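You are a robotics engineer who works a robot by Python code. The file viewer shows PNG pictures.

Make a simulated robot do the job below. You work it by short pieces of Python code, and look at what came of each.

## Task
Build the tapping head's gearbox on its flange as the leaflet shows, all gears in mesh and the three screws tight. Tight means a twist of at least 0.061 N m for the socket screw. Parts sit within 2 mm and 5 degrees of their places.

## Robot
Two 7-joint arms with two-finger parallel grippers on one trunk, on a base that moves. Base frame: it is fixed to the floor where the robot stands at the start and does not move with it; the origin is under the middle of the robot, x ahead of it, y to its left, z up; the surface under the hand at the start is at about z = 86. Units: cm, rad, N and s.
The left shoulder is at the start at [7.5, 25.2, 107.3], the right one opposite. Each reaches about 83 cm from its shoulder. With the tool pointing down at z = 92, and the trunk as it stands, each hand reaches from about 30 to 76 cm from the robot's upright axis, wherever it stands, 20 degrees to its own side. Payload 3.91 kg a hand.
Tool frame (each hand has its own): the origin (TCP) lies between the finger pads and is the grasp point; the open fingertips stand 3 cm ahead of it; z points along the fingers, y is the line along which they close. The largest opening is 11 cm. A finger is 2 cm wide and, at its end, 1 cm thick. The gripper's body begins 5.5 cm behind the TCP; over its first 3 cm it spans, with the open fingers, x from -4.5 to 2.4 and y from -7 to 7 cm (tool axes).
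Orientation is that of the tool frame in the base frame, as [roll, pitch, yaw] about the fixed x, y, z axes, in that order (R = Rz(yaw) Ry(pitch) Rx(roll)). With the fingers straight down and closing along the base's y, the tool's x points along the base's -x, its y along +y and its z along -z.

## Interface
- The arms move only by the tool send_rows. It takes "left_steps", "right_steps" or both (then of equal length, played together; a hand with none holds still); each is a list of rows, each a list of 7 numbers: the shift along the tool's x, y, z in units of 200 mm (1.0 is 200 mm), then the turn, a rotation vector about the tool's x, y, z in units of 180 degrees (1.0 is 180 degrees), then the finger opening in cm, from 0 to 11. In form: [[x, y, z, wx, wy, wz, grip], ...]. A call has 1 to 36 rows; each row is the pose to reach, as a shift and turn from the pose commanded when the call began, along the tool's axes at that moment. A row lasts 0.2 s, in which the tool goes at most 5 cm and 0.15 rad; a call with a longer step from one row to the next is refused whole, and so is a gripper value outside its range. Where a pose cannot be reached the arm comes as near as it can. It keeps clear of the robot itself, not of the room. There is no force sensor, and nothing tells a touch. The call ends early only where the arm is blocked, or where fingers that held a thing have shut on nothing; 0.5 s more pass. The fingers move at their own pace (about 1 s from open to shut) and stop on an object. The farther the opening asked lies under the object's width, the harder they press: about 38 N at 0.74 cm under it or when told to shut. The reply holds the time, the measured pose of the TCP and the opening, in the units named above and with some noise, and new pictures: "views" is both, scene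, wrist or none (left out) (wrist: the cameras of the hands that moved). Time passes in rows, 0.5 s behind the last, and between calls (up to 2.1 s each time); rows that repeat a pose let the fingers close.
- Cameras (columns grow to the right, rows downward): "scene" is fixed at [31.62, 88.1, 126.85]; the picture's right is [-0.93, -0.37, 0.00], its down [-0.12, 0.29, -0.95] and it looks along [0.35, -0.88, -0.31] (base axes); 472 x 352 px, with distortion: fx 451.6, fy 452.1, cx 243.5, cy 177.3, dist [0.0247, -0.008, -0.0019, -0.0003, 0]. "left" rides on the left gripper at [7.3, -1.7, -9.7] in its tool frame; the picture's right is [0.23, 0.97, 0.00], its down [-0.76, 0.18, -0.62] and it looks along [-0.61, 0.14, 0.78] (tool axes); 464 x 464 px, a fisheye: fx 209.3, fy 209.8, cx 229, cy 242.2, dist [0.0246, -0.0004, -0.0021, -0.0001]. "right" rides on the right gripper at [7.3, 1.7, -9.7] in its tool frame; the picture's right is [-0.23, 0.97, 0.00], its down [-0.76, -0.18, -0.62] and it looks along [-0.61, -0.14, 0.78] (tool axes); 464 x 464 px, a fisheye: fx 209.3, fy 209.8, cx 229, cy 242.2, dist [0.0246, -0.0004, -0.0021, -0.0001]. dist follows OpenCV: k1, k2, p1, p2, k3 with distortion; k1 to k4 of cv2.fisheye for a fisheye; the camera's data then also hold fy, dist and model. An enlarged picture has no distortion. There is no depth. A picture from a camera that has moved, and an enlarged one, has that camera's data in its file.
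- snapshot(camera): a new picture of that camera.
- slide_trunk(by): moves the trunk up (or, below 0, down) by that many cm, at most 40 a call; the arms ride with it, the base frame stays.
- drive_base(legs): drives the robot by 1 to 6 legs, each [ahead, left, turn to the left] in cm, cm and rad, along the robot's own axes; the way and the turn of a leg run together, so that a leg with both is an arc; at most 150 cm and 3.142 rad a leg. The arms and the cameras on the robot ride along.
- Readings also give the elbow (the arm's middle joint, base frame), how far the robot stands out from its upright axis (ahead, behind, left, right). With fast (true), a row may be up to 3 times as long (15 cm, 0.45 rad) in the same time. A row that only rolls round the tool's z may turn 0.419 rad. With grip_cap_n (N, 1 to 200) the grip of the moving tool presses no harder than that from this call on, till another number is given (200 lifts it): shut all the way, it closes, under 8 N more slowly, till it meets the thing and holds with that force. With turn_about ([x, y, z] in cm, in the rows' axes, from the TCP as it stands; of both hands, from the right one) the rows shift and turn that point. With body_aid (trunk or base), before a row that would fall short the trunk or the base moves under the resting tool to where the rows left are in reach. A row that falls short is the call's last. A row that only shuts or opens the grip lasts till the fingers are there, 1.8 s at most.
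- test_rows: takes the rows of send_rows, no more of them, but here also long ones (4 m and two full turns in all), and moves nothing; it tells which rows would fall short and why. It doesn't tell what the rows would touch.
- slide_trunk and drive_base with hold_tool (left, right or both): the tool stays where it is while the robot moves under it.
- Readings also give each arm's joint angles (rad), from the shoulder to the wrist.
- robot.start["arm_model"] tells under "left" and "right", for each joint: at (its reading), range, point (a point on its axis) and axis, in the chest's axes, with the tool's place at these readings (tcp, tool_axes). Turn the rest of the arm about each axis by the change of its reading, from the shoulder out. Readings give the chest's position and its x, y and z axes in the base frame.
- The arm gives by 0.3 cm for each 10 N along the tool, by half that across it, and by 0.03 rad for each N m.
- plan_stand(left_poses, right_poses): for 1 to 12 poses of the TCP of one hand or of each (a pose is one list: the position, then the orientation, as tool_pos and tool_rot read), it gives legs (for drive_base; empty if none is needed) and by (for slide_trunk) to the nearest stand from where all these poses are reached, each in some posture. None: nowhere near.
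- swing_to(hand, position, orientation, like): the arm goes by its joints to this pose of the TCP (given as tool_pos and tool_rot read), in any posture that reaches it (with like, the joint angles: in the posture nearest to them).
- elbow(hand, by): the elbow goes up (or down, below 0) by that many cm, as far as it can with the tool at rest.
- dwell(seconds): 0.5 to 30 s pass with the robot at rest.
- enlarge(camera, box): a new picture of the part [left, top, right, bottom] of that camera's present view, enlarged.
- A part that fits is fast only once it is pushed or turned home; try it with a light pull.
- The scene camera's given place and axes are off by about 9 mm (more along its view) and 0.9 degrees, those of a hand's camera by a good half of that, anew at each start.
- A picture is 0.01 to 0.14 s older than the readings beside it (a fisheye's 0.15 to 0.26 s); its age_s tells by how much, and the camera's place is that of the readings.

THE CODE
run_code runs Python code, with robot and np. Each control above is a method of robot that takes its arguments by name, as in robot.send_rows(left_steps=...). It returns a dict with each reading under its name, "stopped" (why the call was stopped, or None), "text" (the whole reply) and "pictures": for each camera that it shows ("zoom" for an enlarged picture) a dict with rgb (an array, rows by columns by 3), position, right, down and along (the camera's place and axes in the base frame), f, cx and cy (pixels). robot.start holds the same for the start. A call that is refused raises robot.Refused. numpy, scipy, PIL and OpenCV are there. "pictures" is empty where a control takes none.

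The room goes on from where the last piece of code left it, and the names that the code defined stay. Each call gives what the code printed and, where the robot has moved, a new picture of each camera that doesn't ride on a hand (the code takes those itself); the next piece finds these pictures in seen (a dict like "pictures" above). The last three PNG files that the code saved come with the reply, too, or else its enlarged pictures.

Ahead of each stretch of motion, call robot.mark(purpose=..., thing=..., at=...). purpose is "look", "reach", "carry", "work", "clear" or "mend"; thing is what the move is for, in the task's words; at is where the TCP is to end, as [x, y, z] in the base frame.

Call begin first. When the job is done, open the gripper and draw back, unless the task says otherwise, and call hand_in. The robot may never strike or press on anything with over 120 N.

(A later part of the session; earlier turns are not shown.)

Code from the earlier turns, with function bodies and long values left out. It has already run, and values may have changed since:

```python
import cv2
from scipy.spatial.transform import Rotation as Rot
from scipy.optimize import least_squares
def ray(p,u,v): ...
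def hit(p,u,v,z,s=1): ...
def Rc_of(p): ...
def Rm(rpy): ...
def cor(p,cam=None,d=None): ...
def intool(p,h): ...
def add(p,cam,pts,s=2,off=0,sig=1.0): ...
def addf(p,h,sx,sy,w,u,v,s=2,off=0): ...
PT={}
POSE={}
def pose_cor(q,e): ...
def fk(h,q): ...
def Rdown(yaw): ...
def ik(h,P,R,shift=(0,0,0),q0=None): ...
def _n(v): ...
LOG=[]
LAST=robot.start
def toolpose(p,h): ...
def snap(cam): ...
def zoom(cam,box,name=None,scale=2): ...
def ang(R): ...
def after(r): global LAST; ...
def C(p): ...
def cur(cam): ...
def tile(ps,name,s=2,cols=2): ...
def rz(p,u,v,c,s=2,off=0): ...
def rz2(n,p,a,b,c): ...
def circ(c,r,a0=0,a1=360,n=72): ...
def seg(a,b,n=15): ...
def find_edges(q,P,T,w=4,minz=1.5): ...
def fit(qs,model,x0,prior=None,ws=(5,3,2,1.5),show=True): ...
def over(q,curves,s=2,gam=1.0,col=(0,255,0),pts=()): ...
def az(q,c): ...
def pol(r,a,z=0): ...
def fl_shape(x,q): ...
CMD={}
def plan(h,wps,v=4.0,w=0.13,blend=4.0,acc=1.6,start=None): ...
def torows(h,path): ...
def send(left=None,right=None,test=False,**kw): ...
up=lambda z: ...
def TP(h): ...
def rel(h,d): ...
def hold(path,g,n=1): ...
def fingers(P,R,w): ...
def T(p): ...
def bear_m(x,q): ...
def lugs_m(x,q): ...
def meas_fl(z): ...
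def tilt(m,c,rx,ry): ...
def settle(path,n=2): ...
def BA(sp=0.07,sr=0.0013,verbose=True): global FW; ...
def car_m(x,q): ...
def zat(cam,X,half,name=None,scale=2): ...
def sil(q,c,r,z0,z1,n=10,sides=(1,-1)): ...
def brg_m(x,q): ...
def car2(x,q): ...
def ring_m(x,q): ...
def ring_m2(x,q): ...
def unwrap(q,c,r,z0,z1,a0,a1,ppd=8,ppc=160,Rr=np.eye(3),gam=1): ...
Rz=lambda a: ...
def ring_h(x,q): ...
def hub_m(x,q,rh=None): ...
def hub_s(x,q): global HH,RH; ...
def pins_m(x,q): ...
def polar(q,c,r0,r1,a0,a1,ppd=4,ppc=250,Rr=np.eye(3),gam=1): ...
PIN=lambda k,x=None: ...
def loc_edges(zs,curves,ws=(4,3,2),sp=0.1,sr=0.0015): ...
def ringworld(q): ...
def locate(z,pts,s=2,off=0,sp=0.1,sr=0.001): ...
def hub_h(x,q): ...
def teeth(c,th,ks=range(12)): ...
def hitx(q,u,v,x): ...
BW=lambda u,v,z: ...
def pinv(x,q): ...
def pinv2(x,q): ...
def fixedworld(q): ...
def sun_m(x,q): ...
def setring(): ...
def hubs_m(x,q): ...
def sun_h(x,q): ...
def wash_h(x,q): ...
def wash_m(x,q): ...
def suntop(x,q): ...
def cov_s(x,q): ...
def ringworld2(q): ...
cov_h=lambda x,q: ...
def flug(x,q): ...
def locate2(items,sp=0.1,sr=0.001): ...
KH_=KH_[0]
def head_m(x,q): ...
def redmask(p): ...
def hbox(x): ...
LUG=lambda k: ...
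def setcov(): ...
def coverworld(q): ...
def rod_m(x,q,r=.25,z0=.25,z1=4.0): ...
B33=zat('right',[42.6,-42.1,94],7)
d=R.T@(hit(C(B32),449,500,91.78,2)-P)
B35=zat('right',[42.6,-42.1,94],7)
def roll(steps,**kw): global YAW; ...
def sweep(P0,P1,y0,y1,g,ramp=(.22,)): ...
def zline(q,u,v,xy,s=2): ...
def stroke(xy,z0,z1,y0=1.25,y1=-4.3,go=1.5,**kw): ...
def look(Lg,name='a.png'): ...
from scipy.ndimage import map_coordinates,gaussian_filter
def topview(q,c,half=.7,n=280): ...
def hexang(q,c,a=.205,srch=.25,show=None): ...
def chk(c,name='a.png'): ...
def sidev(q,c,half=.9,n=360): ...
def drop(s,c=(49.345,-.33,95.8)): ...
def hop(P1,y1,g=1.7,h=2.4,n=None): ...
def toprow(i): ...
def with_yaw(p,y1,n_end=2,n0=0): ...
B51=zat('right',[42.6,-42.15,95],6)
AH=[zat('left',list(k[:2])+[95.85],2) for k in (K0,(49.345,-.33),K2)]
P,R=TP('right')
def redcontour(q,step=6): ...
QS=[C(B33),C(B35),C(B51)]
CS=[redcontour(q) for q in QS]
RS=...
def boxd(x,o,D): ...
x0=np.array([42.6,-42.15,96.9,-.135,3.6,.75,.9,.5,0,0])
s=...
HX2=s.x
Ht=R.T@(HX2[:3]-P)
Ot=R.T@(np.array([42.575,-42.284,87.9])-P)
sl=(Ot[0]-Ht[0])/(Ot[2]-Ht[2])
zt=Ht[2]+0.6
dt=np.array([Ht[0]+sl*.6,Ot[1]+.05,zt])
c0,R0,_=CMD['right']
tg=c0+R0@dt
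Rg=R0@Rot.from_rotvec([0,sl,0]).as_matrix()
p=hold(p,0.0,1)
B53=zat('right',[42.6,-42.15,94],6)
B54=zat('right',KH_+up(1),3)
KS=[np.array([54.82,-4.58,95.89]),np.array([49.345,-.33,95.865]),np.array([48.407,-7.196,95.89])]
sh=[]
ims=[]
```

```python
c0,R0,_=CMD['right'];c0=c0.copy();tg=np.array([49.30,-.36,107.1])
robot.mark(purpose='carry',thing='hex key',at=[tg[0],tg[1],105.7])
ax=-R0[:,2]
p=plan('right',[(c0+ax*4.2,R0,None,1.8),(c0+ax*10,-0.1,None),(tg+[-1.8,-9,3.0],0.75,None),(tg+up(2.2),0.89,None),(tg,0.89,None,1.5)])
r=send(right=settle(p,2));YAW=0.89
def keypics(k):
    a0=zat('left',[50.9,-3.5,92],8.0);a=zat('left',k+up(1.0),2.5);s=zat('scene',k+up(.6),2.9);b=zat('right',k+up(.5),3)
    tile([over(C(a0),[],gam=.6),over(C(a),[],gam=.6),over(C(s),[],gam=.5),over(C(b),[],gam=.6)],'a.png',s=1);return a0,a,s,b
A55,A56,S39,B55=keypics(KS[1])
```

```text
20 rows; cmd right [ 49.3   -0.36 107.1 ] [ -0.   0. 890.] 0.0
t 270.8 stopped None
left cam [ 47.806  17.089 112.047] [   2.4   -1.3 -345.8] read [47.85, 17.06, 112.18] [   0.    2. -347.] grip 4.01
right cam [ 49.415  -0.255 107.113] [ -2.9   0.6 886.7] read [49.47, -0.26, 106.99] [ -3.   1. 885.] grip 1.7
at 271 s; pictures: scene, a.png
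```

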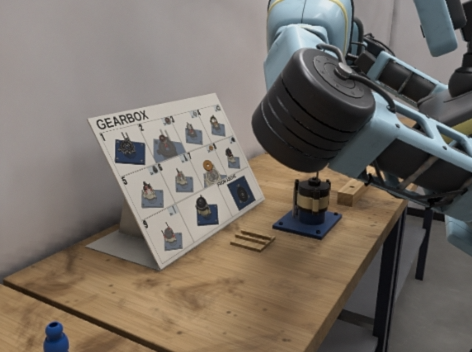

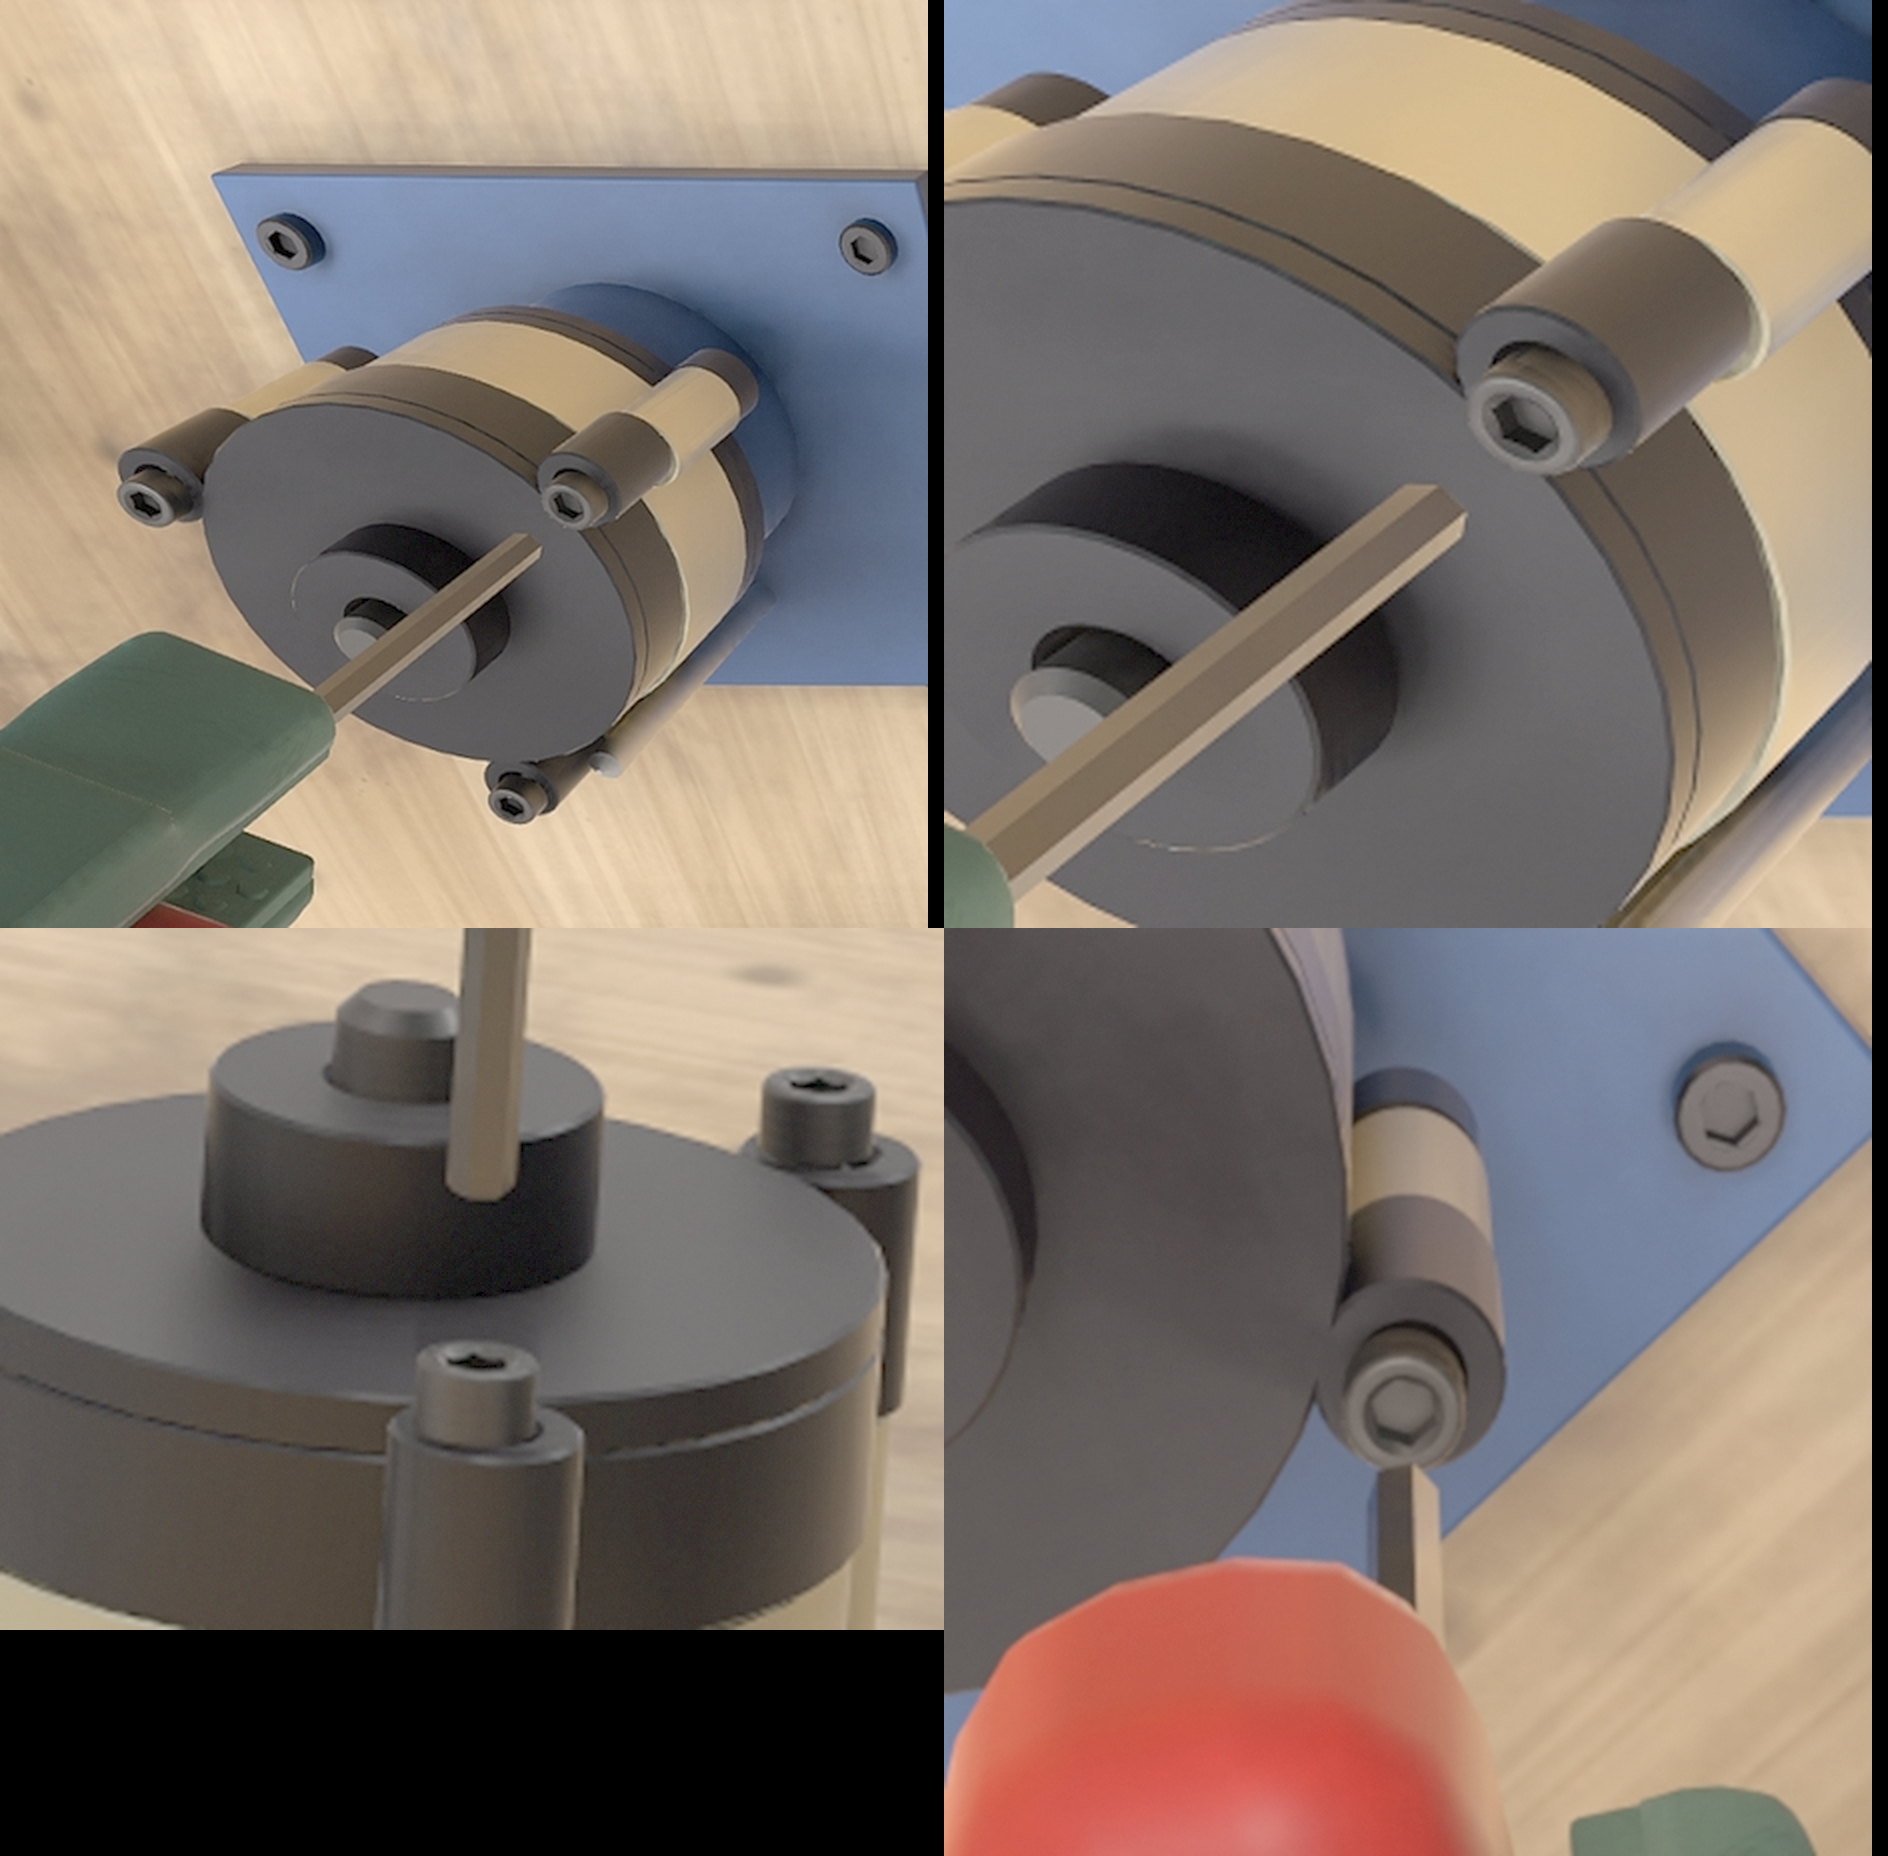

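```python
for n,k in zip(('H0','H1','H2'),KS): PT[n]=k
locate2([(A55,'bMM',(283,243)),(A55,'bMP',(864,248)),(A55,'H2',(142,503)),(A55,'H0',(510,805)),(A56,'H1',(1523-944,425))])
locate2([(B55,'bMP',(1730-944,1114-928)),(B55,'H1',(1402-944,1412-928))])
def key_m(x,q,Rk=.228):
    c=np.array(x[:3]);o=q['position'];m=[];z1={'scene':min(1.6,98.0-c[2]),'left':3.5,'right':1.3}[q['cam']]
    V=[c+pol(Rk,x[3]+k*np.pi/3) for k in range(6)];vis=[pol(1,x[3]+(k+.5)*np.pi/3)@(o-V[k])>0.02*np.linalg.norm(o-c) for k in range(6)]
    for k in range(6):
        if vis[k] or vis[k-1]:
            P=np.array([V[k]+up(z) for z in np.linspace(.15,z1,14)]);m.append((P,np.tile([0,0,1.],(14,1))))
        if vis[k]:
            d=V[(k+1)%6]-V[k];m.append((np.array([V[k]+d*t for t in (.25,.42,.58,.75)]),np.tile(_n(d),(4,1))))
    return tilt(m,c,x[4],x[5])
def keyfit(qs,x0,prior=(.3,.3,.3,.1,.02,.02),ws=(4,3,2,1.5)):
    return fit(qs,key_m,x0,prior=list(prior),ws=ws)
def lsq_pt(obs):
    A=np.zeros((3,3));b=np.zeros(3)
    for q,u,v in obs: d=_n(hit(q,u,v,90.,2)-q['position']);M=np.eye(3)-np.outer(d,d);A+=M;b+=M@q['position']
    return np.linalg.solve(A,b)
qs=[C(A56),C(S39),C(B55)]
t0=lsq_pt([(qs[0],1434-944,511),(qs[1],481,1189-928),(qs[2],1404-944,1494-928)]);print(t0)
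xk=keyfit(qs,list(t0)+[.886+np.pi/6,0,0])
def showkey(qs,xk,k,name='a.png'): tile([over(q,key_m(xk,q)+[circ(k,.37,0,360,24)],gam=.6) for q in qs],name,s=1)
showkey(qs,xk,KS[1]);P,R=TP('right');print(xk[:3]-KS[1],np.degrees(xk[3])%60,P,R.T@(xk[:3]-P))
sh=[];print(hexang(qs[0],KS[1]-up(.05),show=sh),hexang(qs[2],KS[1]-up(.05),show=sh));tile(sh,'b.png',s=1)
```

```text
locate [-0.026 -0.15  -0.006] [-0.622 -0.296  0.426] [-0.7  0.6  0.3  0.9  0.9  0.5  0.5  0.6 -0.6 -1. ]
locate [-0.088 -0.037 -0.062] [-0.575  0.099  0.06 ] [-0.6 -0.3  0.4  0.1]
[49.416 -0.316 97.14 ]
fit [49.417 -0.29  97.109  1.423 -0.005 -0.005] n 185 med px 0.28
[0.072 0.04  1.244] 21.52077383334496 [ 49.326  -0.297 107.048] [-0.093 -0.049  9.939]
(np.float64(51.7), array([49.365, -0.337, 95.815]), np.float64(45.2)) (np.float64(18.5), array([49.433, -0.348, 95.815]), np.float64(13.1))
at 271 s; pictures: a.png, b.png
```

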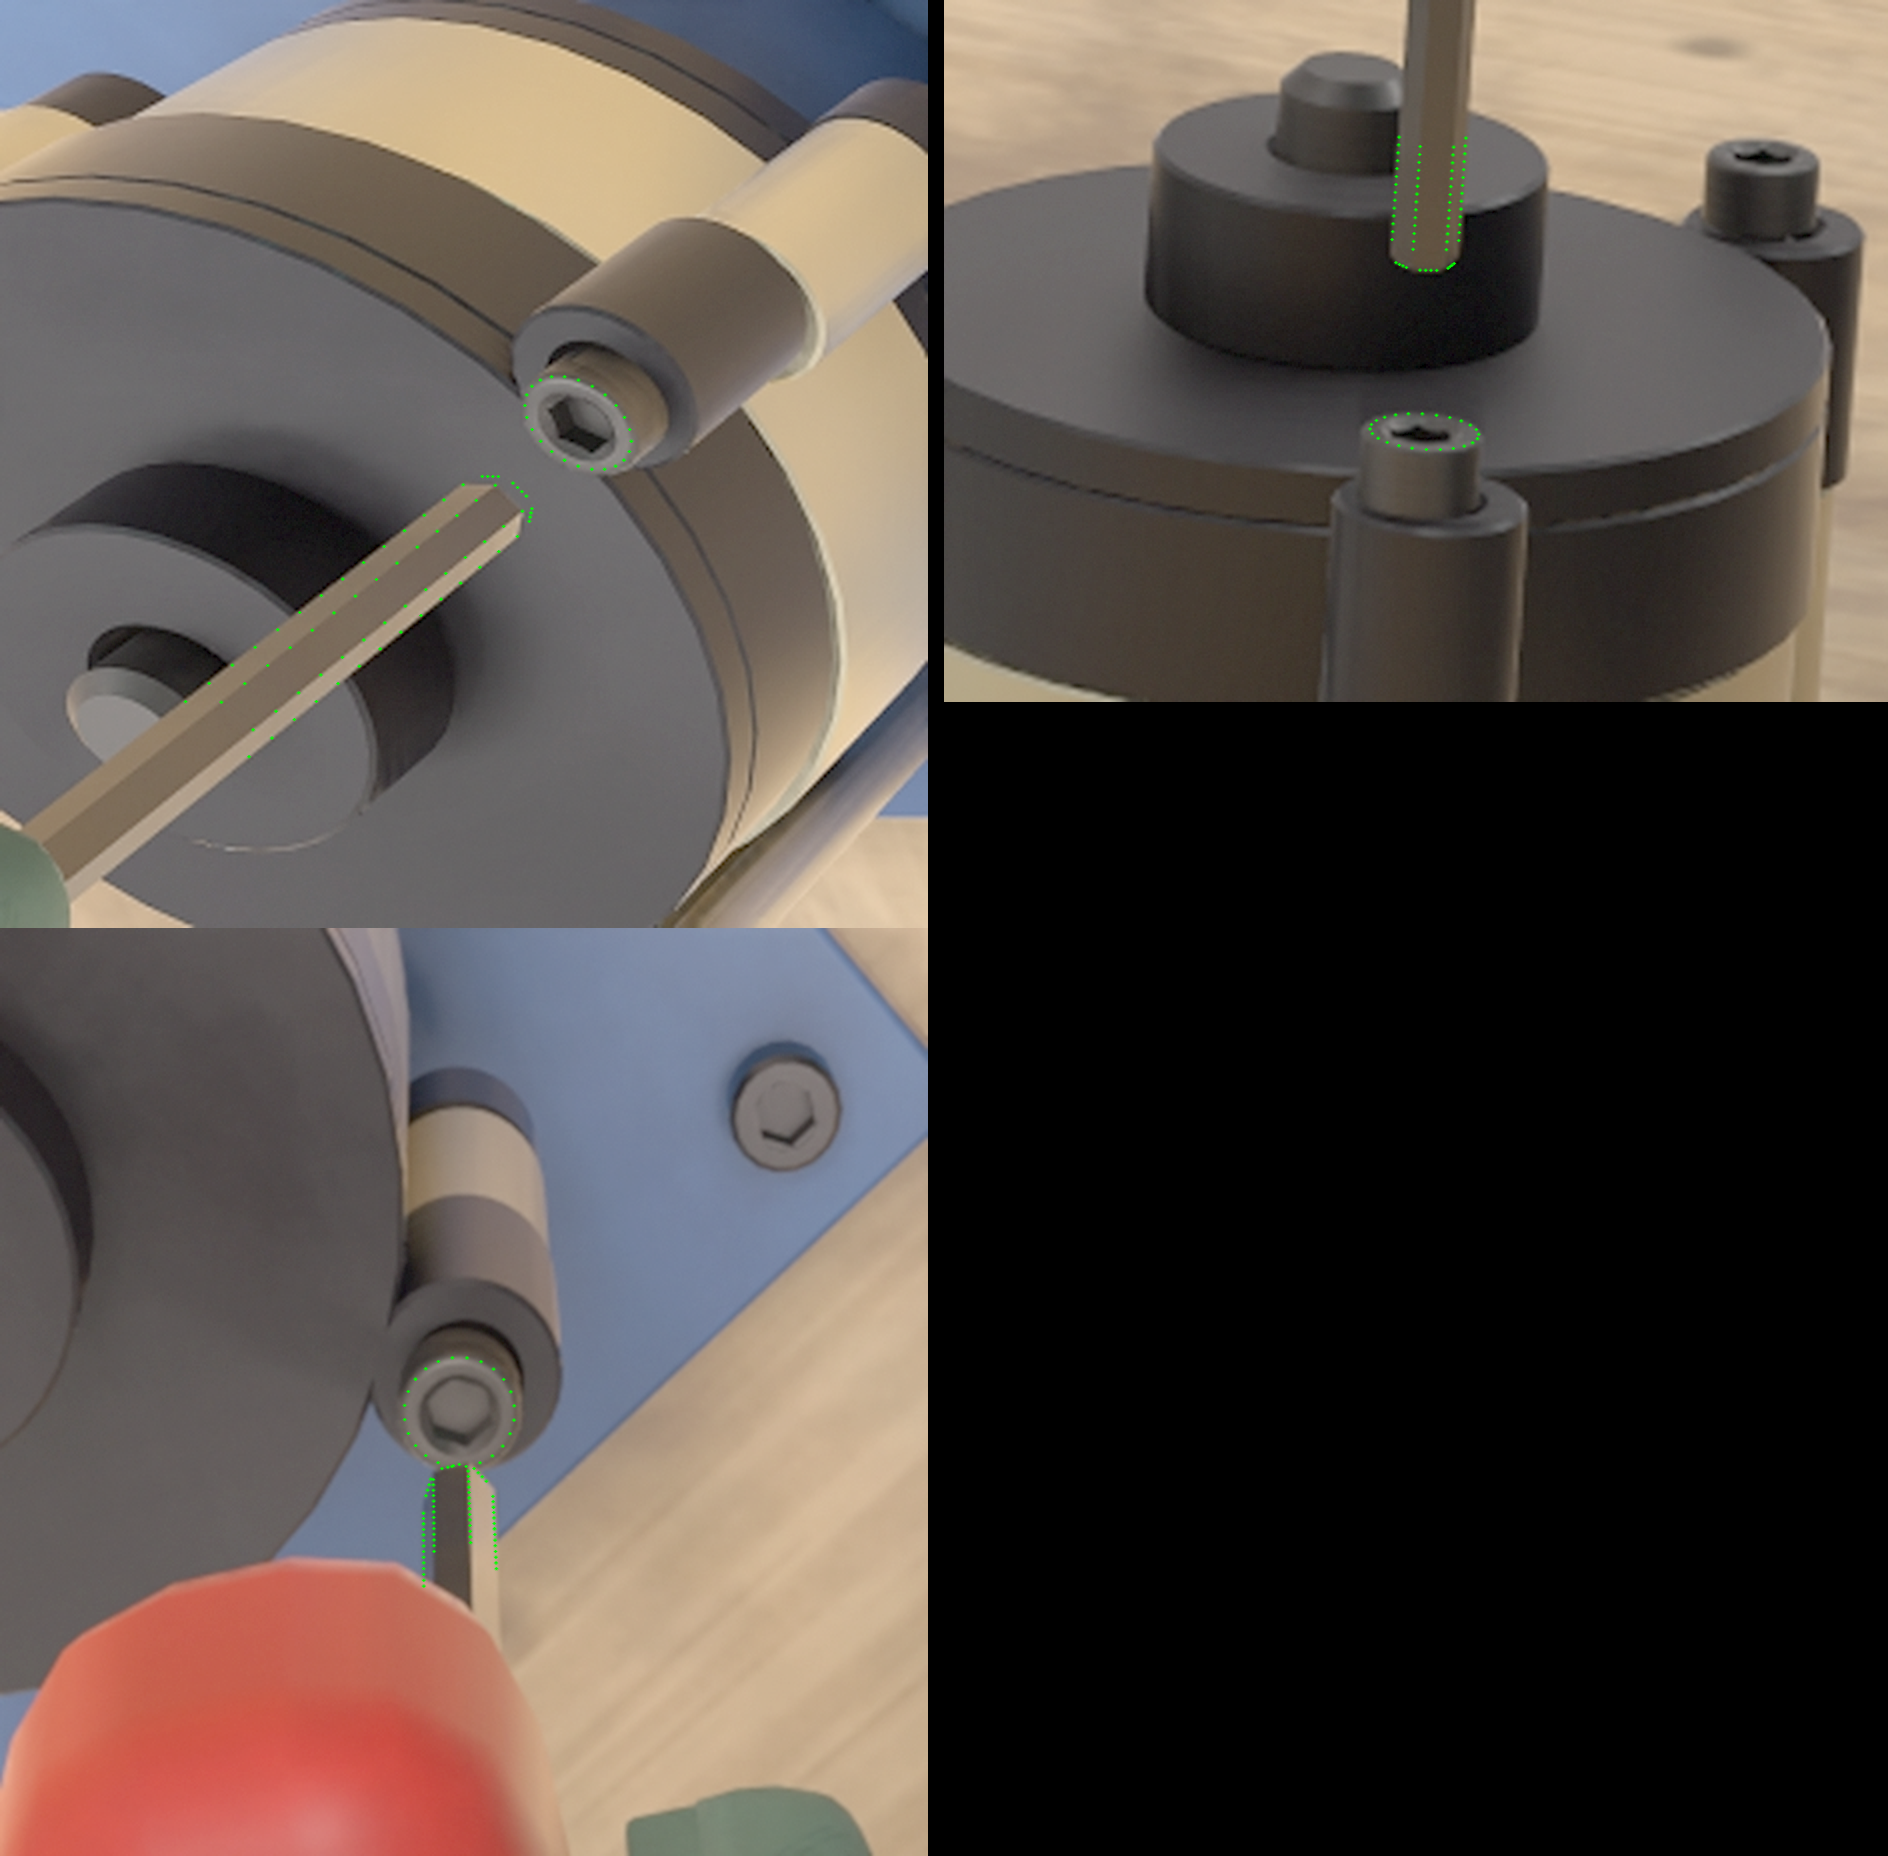

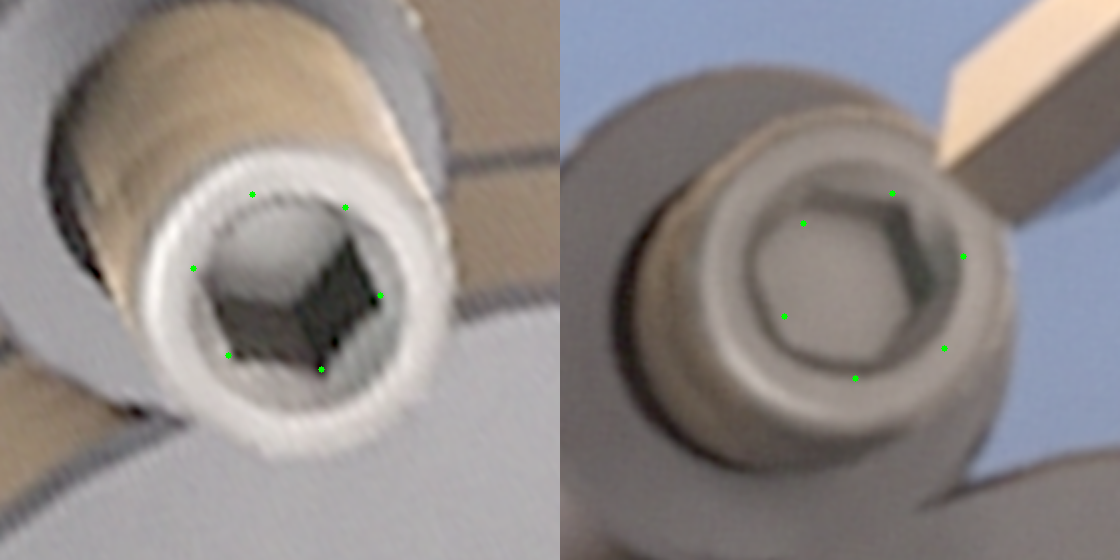

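```python
c0=CMD['right'][0].copy();tg=c0+np.array([-.08,-.01,-1.0]);y1=np.radians(20.5)
robot.mark(purpose='reach',thing='third screw',at=(tg-up(.5)).tolist())
p=plan('right',[(tg,y1,None)],v=2.0,w=.14)
r=send(right=settle(p,1));YAW=y1
def headloc(z,k,uv=None,extra=()):
    """fix a hand camera on a screw head's top rim (shift only)"""
    key=(z['cam'],z['stop'])
    cv=lambda q:[circ(k-up(.035),.404,az(q,k)-85,az(q,k)+85,24)]+sil(q,k,.404,-.4,-.1,5)
    return loc_edges([z],cv,ws=(5,3,2),sp=.15,sr=1e-4)
Pl=POSE[(A56['cam'],A56['stop'])].copy()
A57,A58,S40,B56=keypics(KS[1])
```

```text
6 rows; cmd right [ 49.22  -0.37 106.1 ] [ -0.    0.  357.8] 0.0
t 272.1 stopped None
left cam [ 47.816  17.089 112.057] [   2.4   -1.3 -345.7] read [47.85, 17.06, 112.19] [   0.    2. -347.] grip 4.01
right cam [ 49.151  -0.288 106.075] [ -2.5  -1.  359.4] read [49.19, -0.28, 106.09] [ -1.   2. 362.] grip 1.7
at 272 s; pictures: scene, a.png
```

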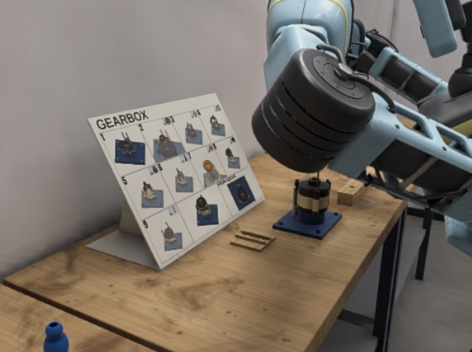

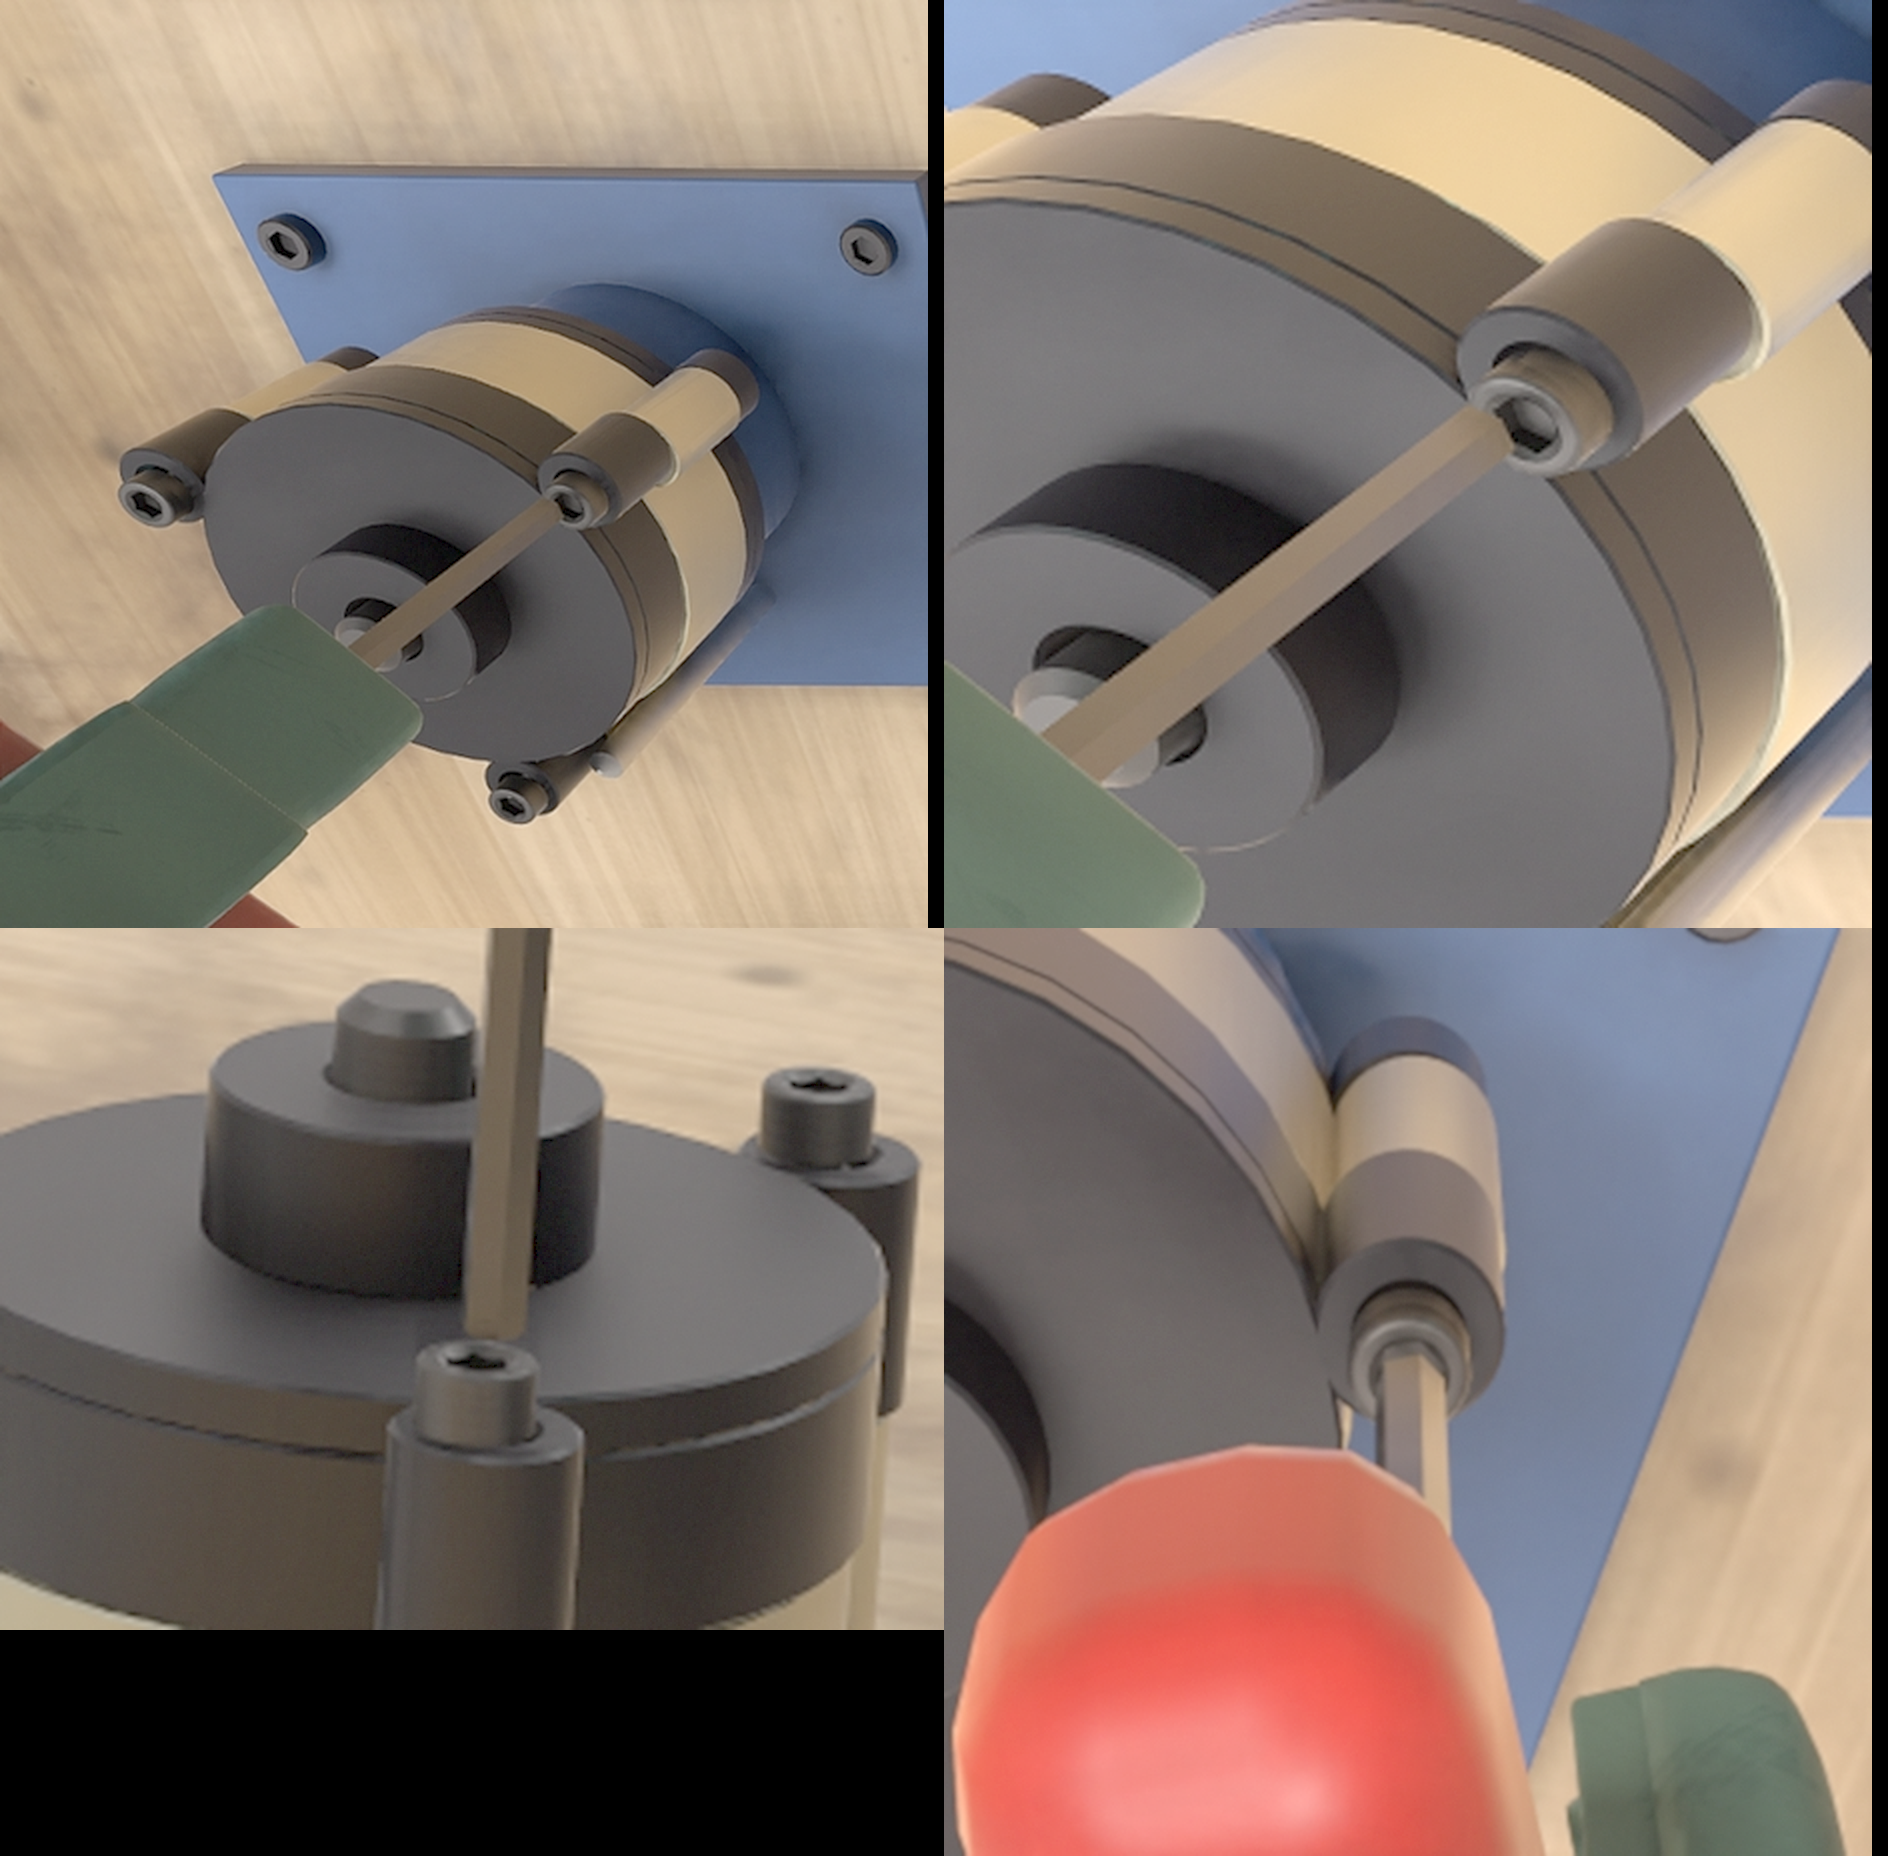

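```python
locate2([(A57,'bMM',(284,243)),(A57,'bMP',(865,249)),(A57,'H2',(143,503)),(A57,'H0',(511,805)),(A58,'H1',(1523.5-944,425.5))])
locate2([(B56,'H1',(1409-944,1373-928))])
qs=[C(A58),C(S40),C(B56)]
t0=lsq_pt([(qs[0],1483-944,431),(qs[1],496,1330-928),(qs[2],1411-944,1383-928)]);print(t0)
xk=keyfit(qs,list(t0)+[.36+np.pi/6,0,0])
showkey(qs,xk,KS[1]);P,R=TP('right');print(xk[:3]-KS[1],np.degrees(xk[3])%60,P,R.T@(xk[:3]-P))
print([(l[1],l[2].round(2),l[4]) for l in LOG if l[0]=='right'][-3:],LAST['right_joint angles'])
```

```text
locate [-0.042 -0.141 -0.006] [-0.821 -0.149  0.435] [-0.8  0.8 -0.   0.6  0.8  0.6  0.2  0.6 -0.3 -1. ]
locate [ 0.052 -0.007  0.02 ] [-0.012 -0.122 -0.011] [-0.  0.]
[49.269 -0.367 96.138]
fit [49.293 -0.337 96.149  0.888 -0.002 -0.026] n 148 med px 0.54
[-0.052 -0.007  0.284] 50.86085724155269 [ 49.204  -0.295 106.096] [-0.067 -0.044  9.947]
[(265.9, array([ 42.74, -42.16,  96.33]), array([ 42.74, -42.19,  96.24])), (270.8, array([ 49.42,  -0.25, 107.11]), array([ 49.47,  -0.26, 106.99])), (272.1, array([ 49.15,  -0.29, 106.07]), array([ 49.19,  -0.28, 106.09]))] [2.625, 0.265, -1.56, 1.819, -1.066, 1.59, -1.941]
at 272 s; pictures: a.png
```

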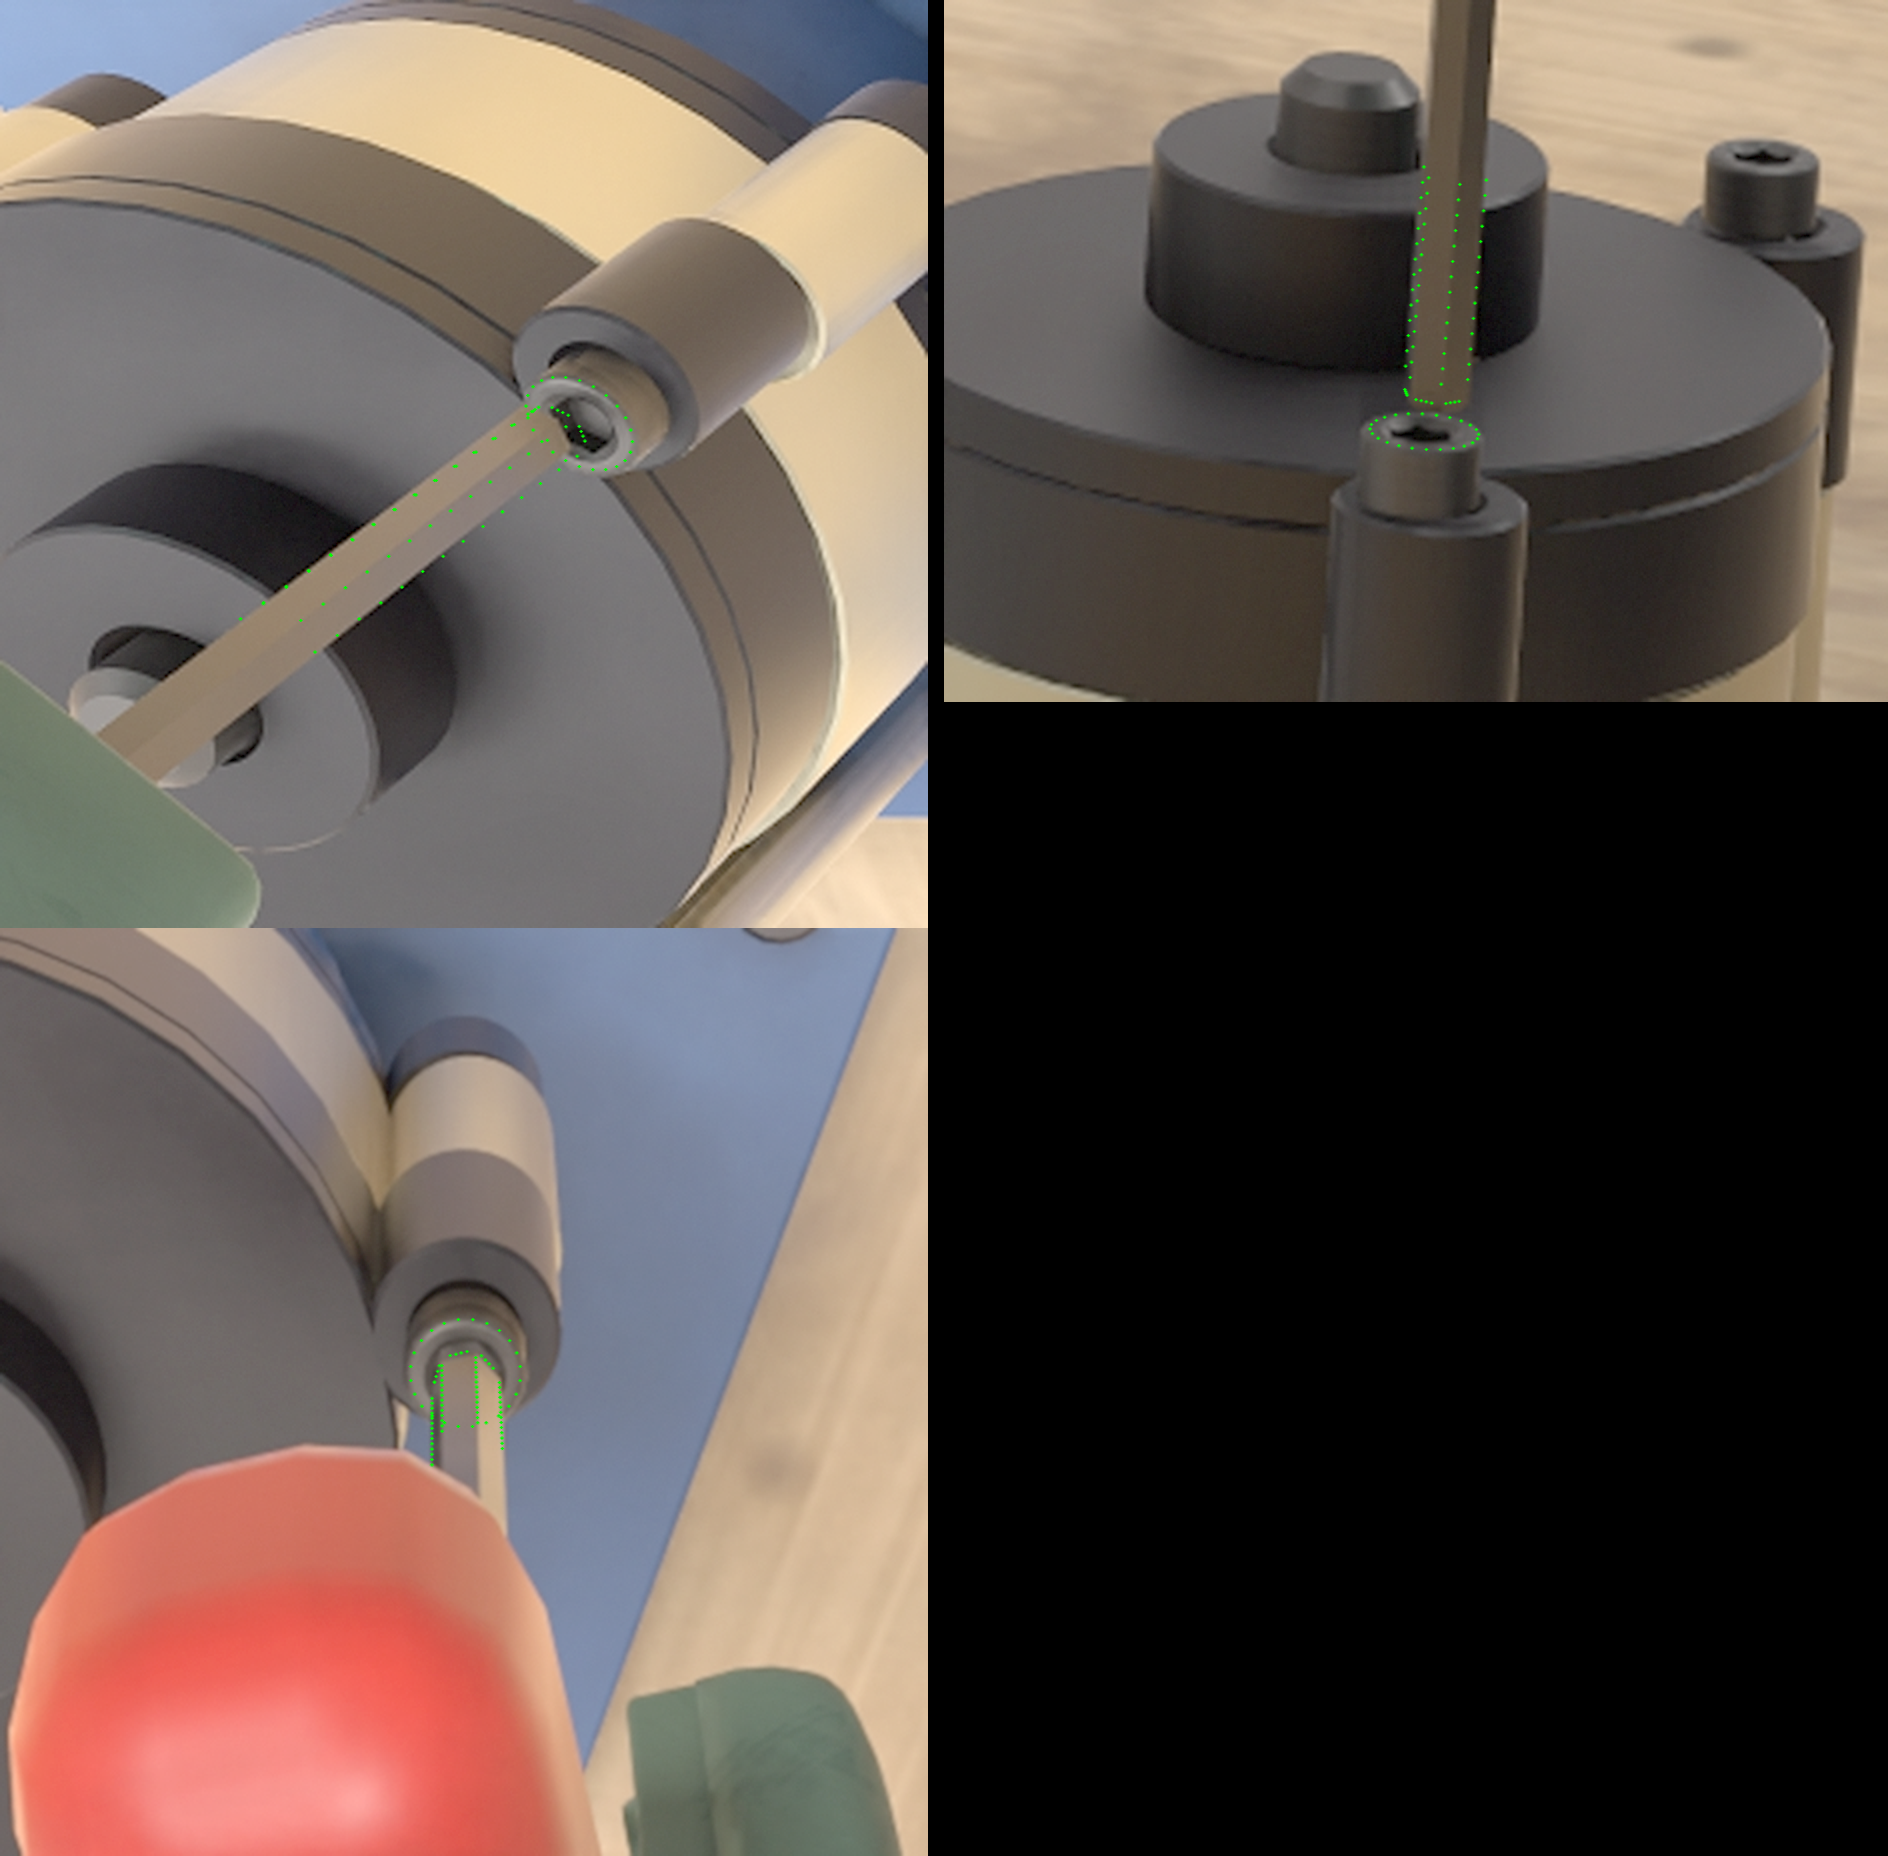

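```python
xk=keyfit(qs,[49.26,-.36,96.12,.888,-.004,-.005],prior=(.1,.1,.02,.02,.001,.001),ws=(3,2,1.5));print(xk[:3]-KS[1])
c0,R0,_=CMD['right'];c0=c0.copy();d=np.array([.075,.025,0])
p=[(c0+d*f-up(z),R0,0.0) for f,z in((.8,.05),(1,.14),(1,.26),(1,.4),(1,.52),(1,.58))]
r=send(right=settle(p,1),grip_cap_n=10)
A59,A60,S41,B57=keypics(KS[1])
```

```text
Traceback (most recent call last):
  File "code128", line 1, in <module>
    xk=keyfit(qs,[49.26,-.36,96.12,.888,-.004,-.005],prior=(.1,.1,.02,.02,.001,.001),ws=(3,2,1.5));print(xk[:3]-KS[1])
  File "code125", line 14, in keyfit
    return fit(qs,key_m,x0,prior=list(prior),ws=ws)
  File "code21", line 32, in fit
    s=least_squares(res,x,loss=loss,x_scale='jac',max_nfev=30);x=s.x
  File "code21", line 29, in res
    def res(y): return np.concatenate([(((proj(q,np.vstack([a for a,b in model(y,q)]))-e[0])*e[1]).sum(1))[e[2]]/0.4 for q,e in zip(qs,E)]+[(y-x0)/prior])
                                          ~~~~~~~~~~~~~~~~~~~~~~~~~~~~~~~~~~~~~~~~~~~~^~~~~
ValueError: operands could not be broadcast together with shapes (50,2) (68,2)
at 272 s; pictures: none, as the robot has not moved
```

```python
def key_m(x,q,Rk=.228,xv=None):
    xv=x if xv is None else xv
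    c=np.array(x[:3]);o=q['position'];m=[];z1={'scene':min(1.6,98.0-xv[2]),'left':3.5,'right':1.3}[q['cam']]
    V=[c+pol(Rk,x[3]+k*np.pi/3) for k in range(6)];vis=[pol(1,xv[3]+(k+.5)*np.pi/3)@_n(o-np.array(xv[:3]))>0.05 for k in range(6)]
    for k in range(6):
        if vis[k] or vis[k-1]:
            P=np.array([V[k]+up(z) for z in np.linspace(.15,z1,14)]);m.append((P,np.tile([0,0,1.],(14,1))))
        if vis[k]:
            d=V[(k+1)%6]-V[k];m.append((np.array([V[k]+d*t+up(.0 if q['cam']=='scene' else .05) for t in (.25,.42,.58,.75)]),np.tile(_n(d),(4,1))))
    return tilt(m,c,x[4],x[5])
def keyfit(qs,x0,prior=(.1,.1,.05,.03,.002,.002),ws=(3,2,1.5)):
    return fit(qs,lambda x,q:key_m(x,q,xv=x0),x0,prior=list(prior),ws=ws)
xk=keyfit(qs,[49.26,-.36,96.12,.888,-.004,-.005]);print(xk[:3]-KS[1])
c0,R0,_=CMD['right'];c0=c0.copy();d=(KS[1]-xk[:3])*[.9,.9,0];assert np.abs(d).max()<.15
p=[(c0+d*f-up(z),R0,0.0) for f,z in((.8,.05),(1,.14),(1,.26),(1,.4),(1,.52),(1,.58))]
r=send(right=settle(p,1),grip_cap_n=10)
A59,A60,S41,B57=keypics(KS[1])
```

```text
fit [49.278 -0.339 96.115  0.89  -0.003 -0.008] n 139 med px 0.45
[-0.067 -0.009  0.25 ]
7 rows; cmd right [ 49.281  -0.362 105.52 ] [ -0.    0.  357.8] 0.0
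t 273.6 stopped None
left cam [ 47.726  17.002 112.188] [  -0.6   -1.  -342.7] read [47.81, 17.05, 112.19] [  -1.    0. -347.] grip 4.01
right cam [ 49.316  -0.306 105.898] [ -3.4  -1.5 359.5] read [49.24, -0.32, 105.92] [ -2.   1. 360.] grip 1.74
at 274 s; pictures: scene, a.png
```

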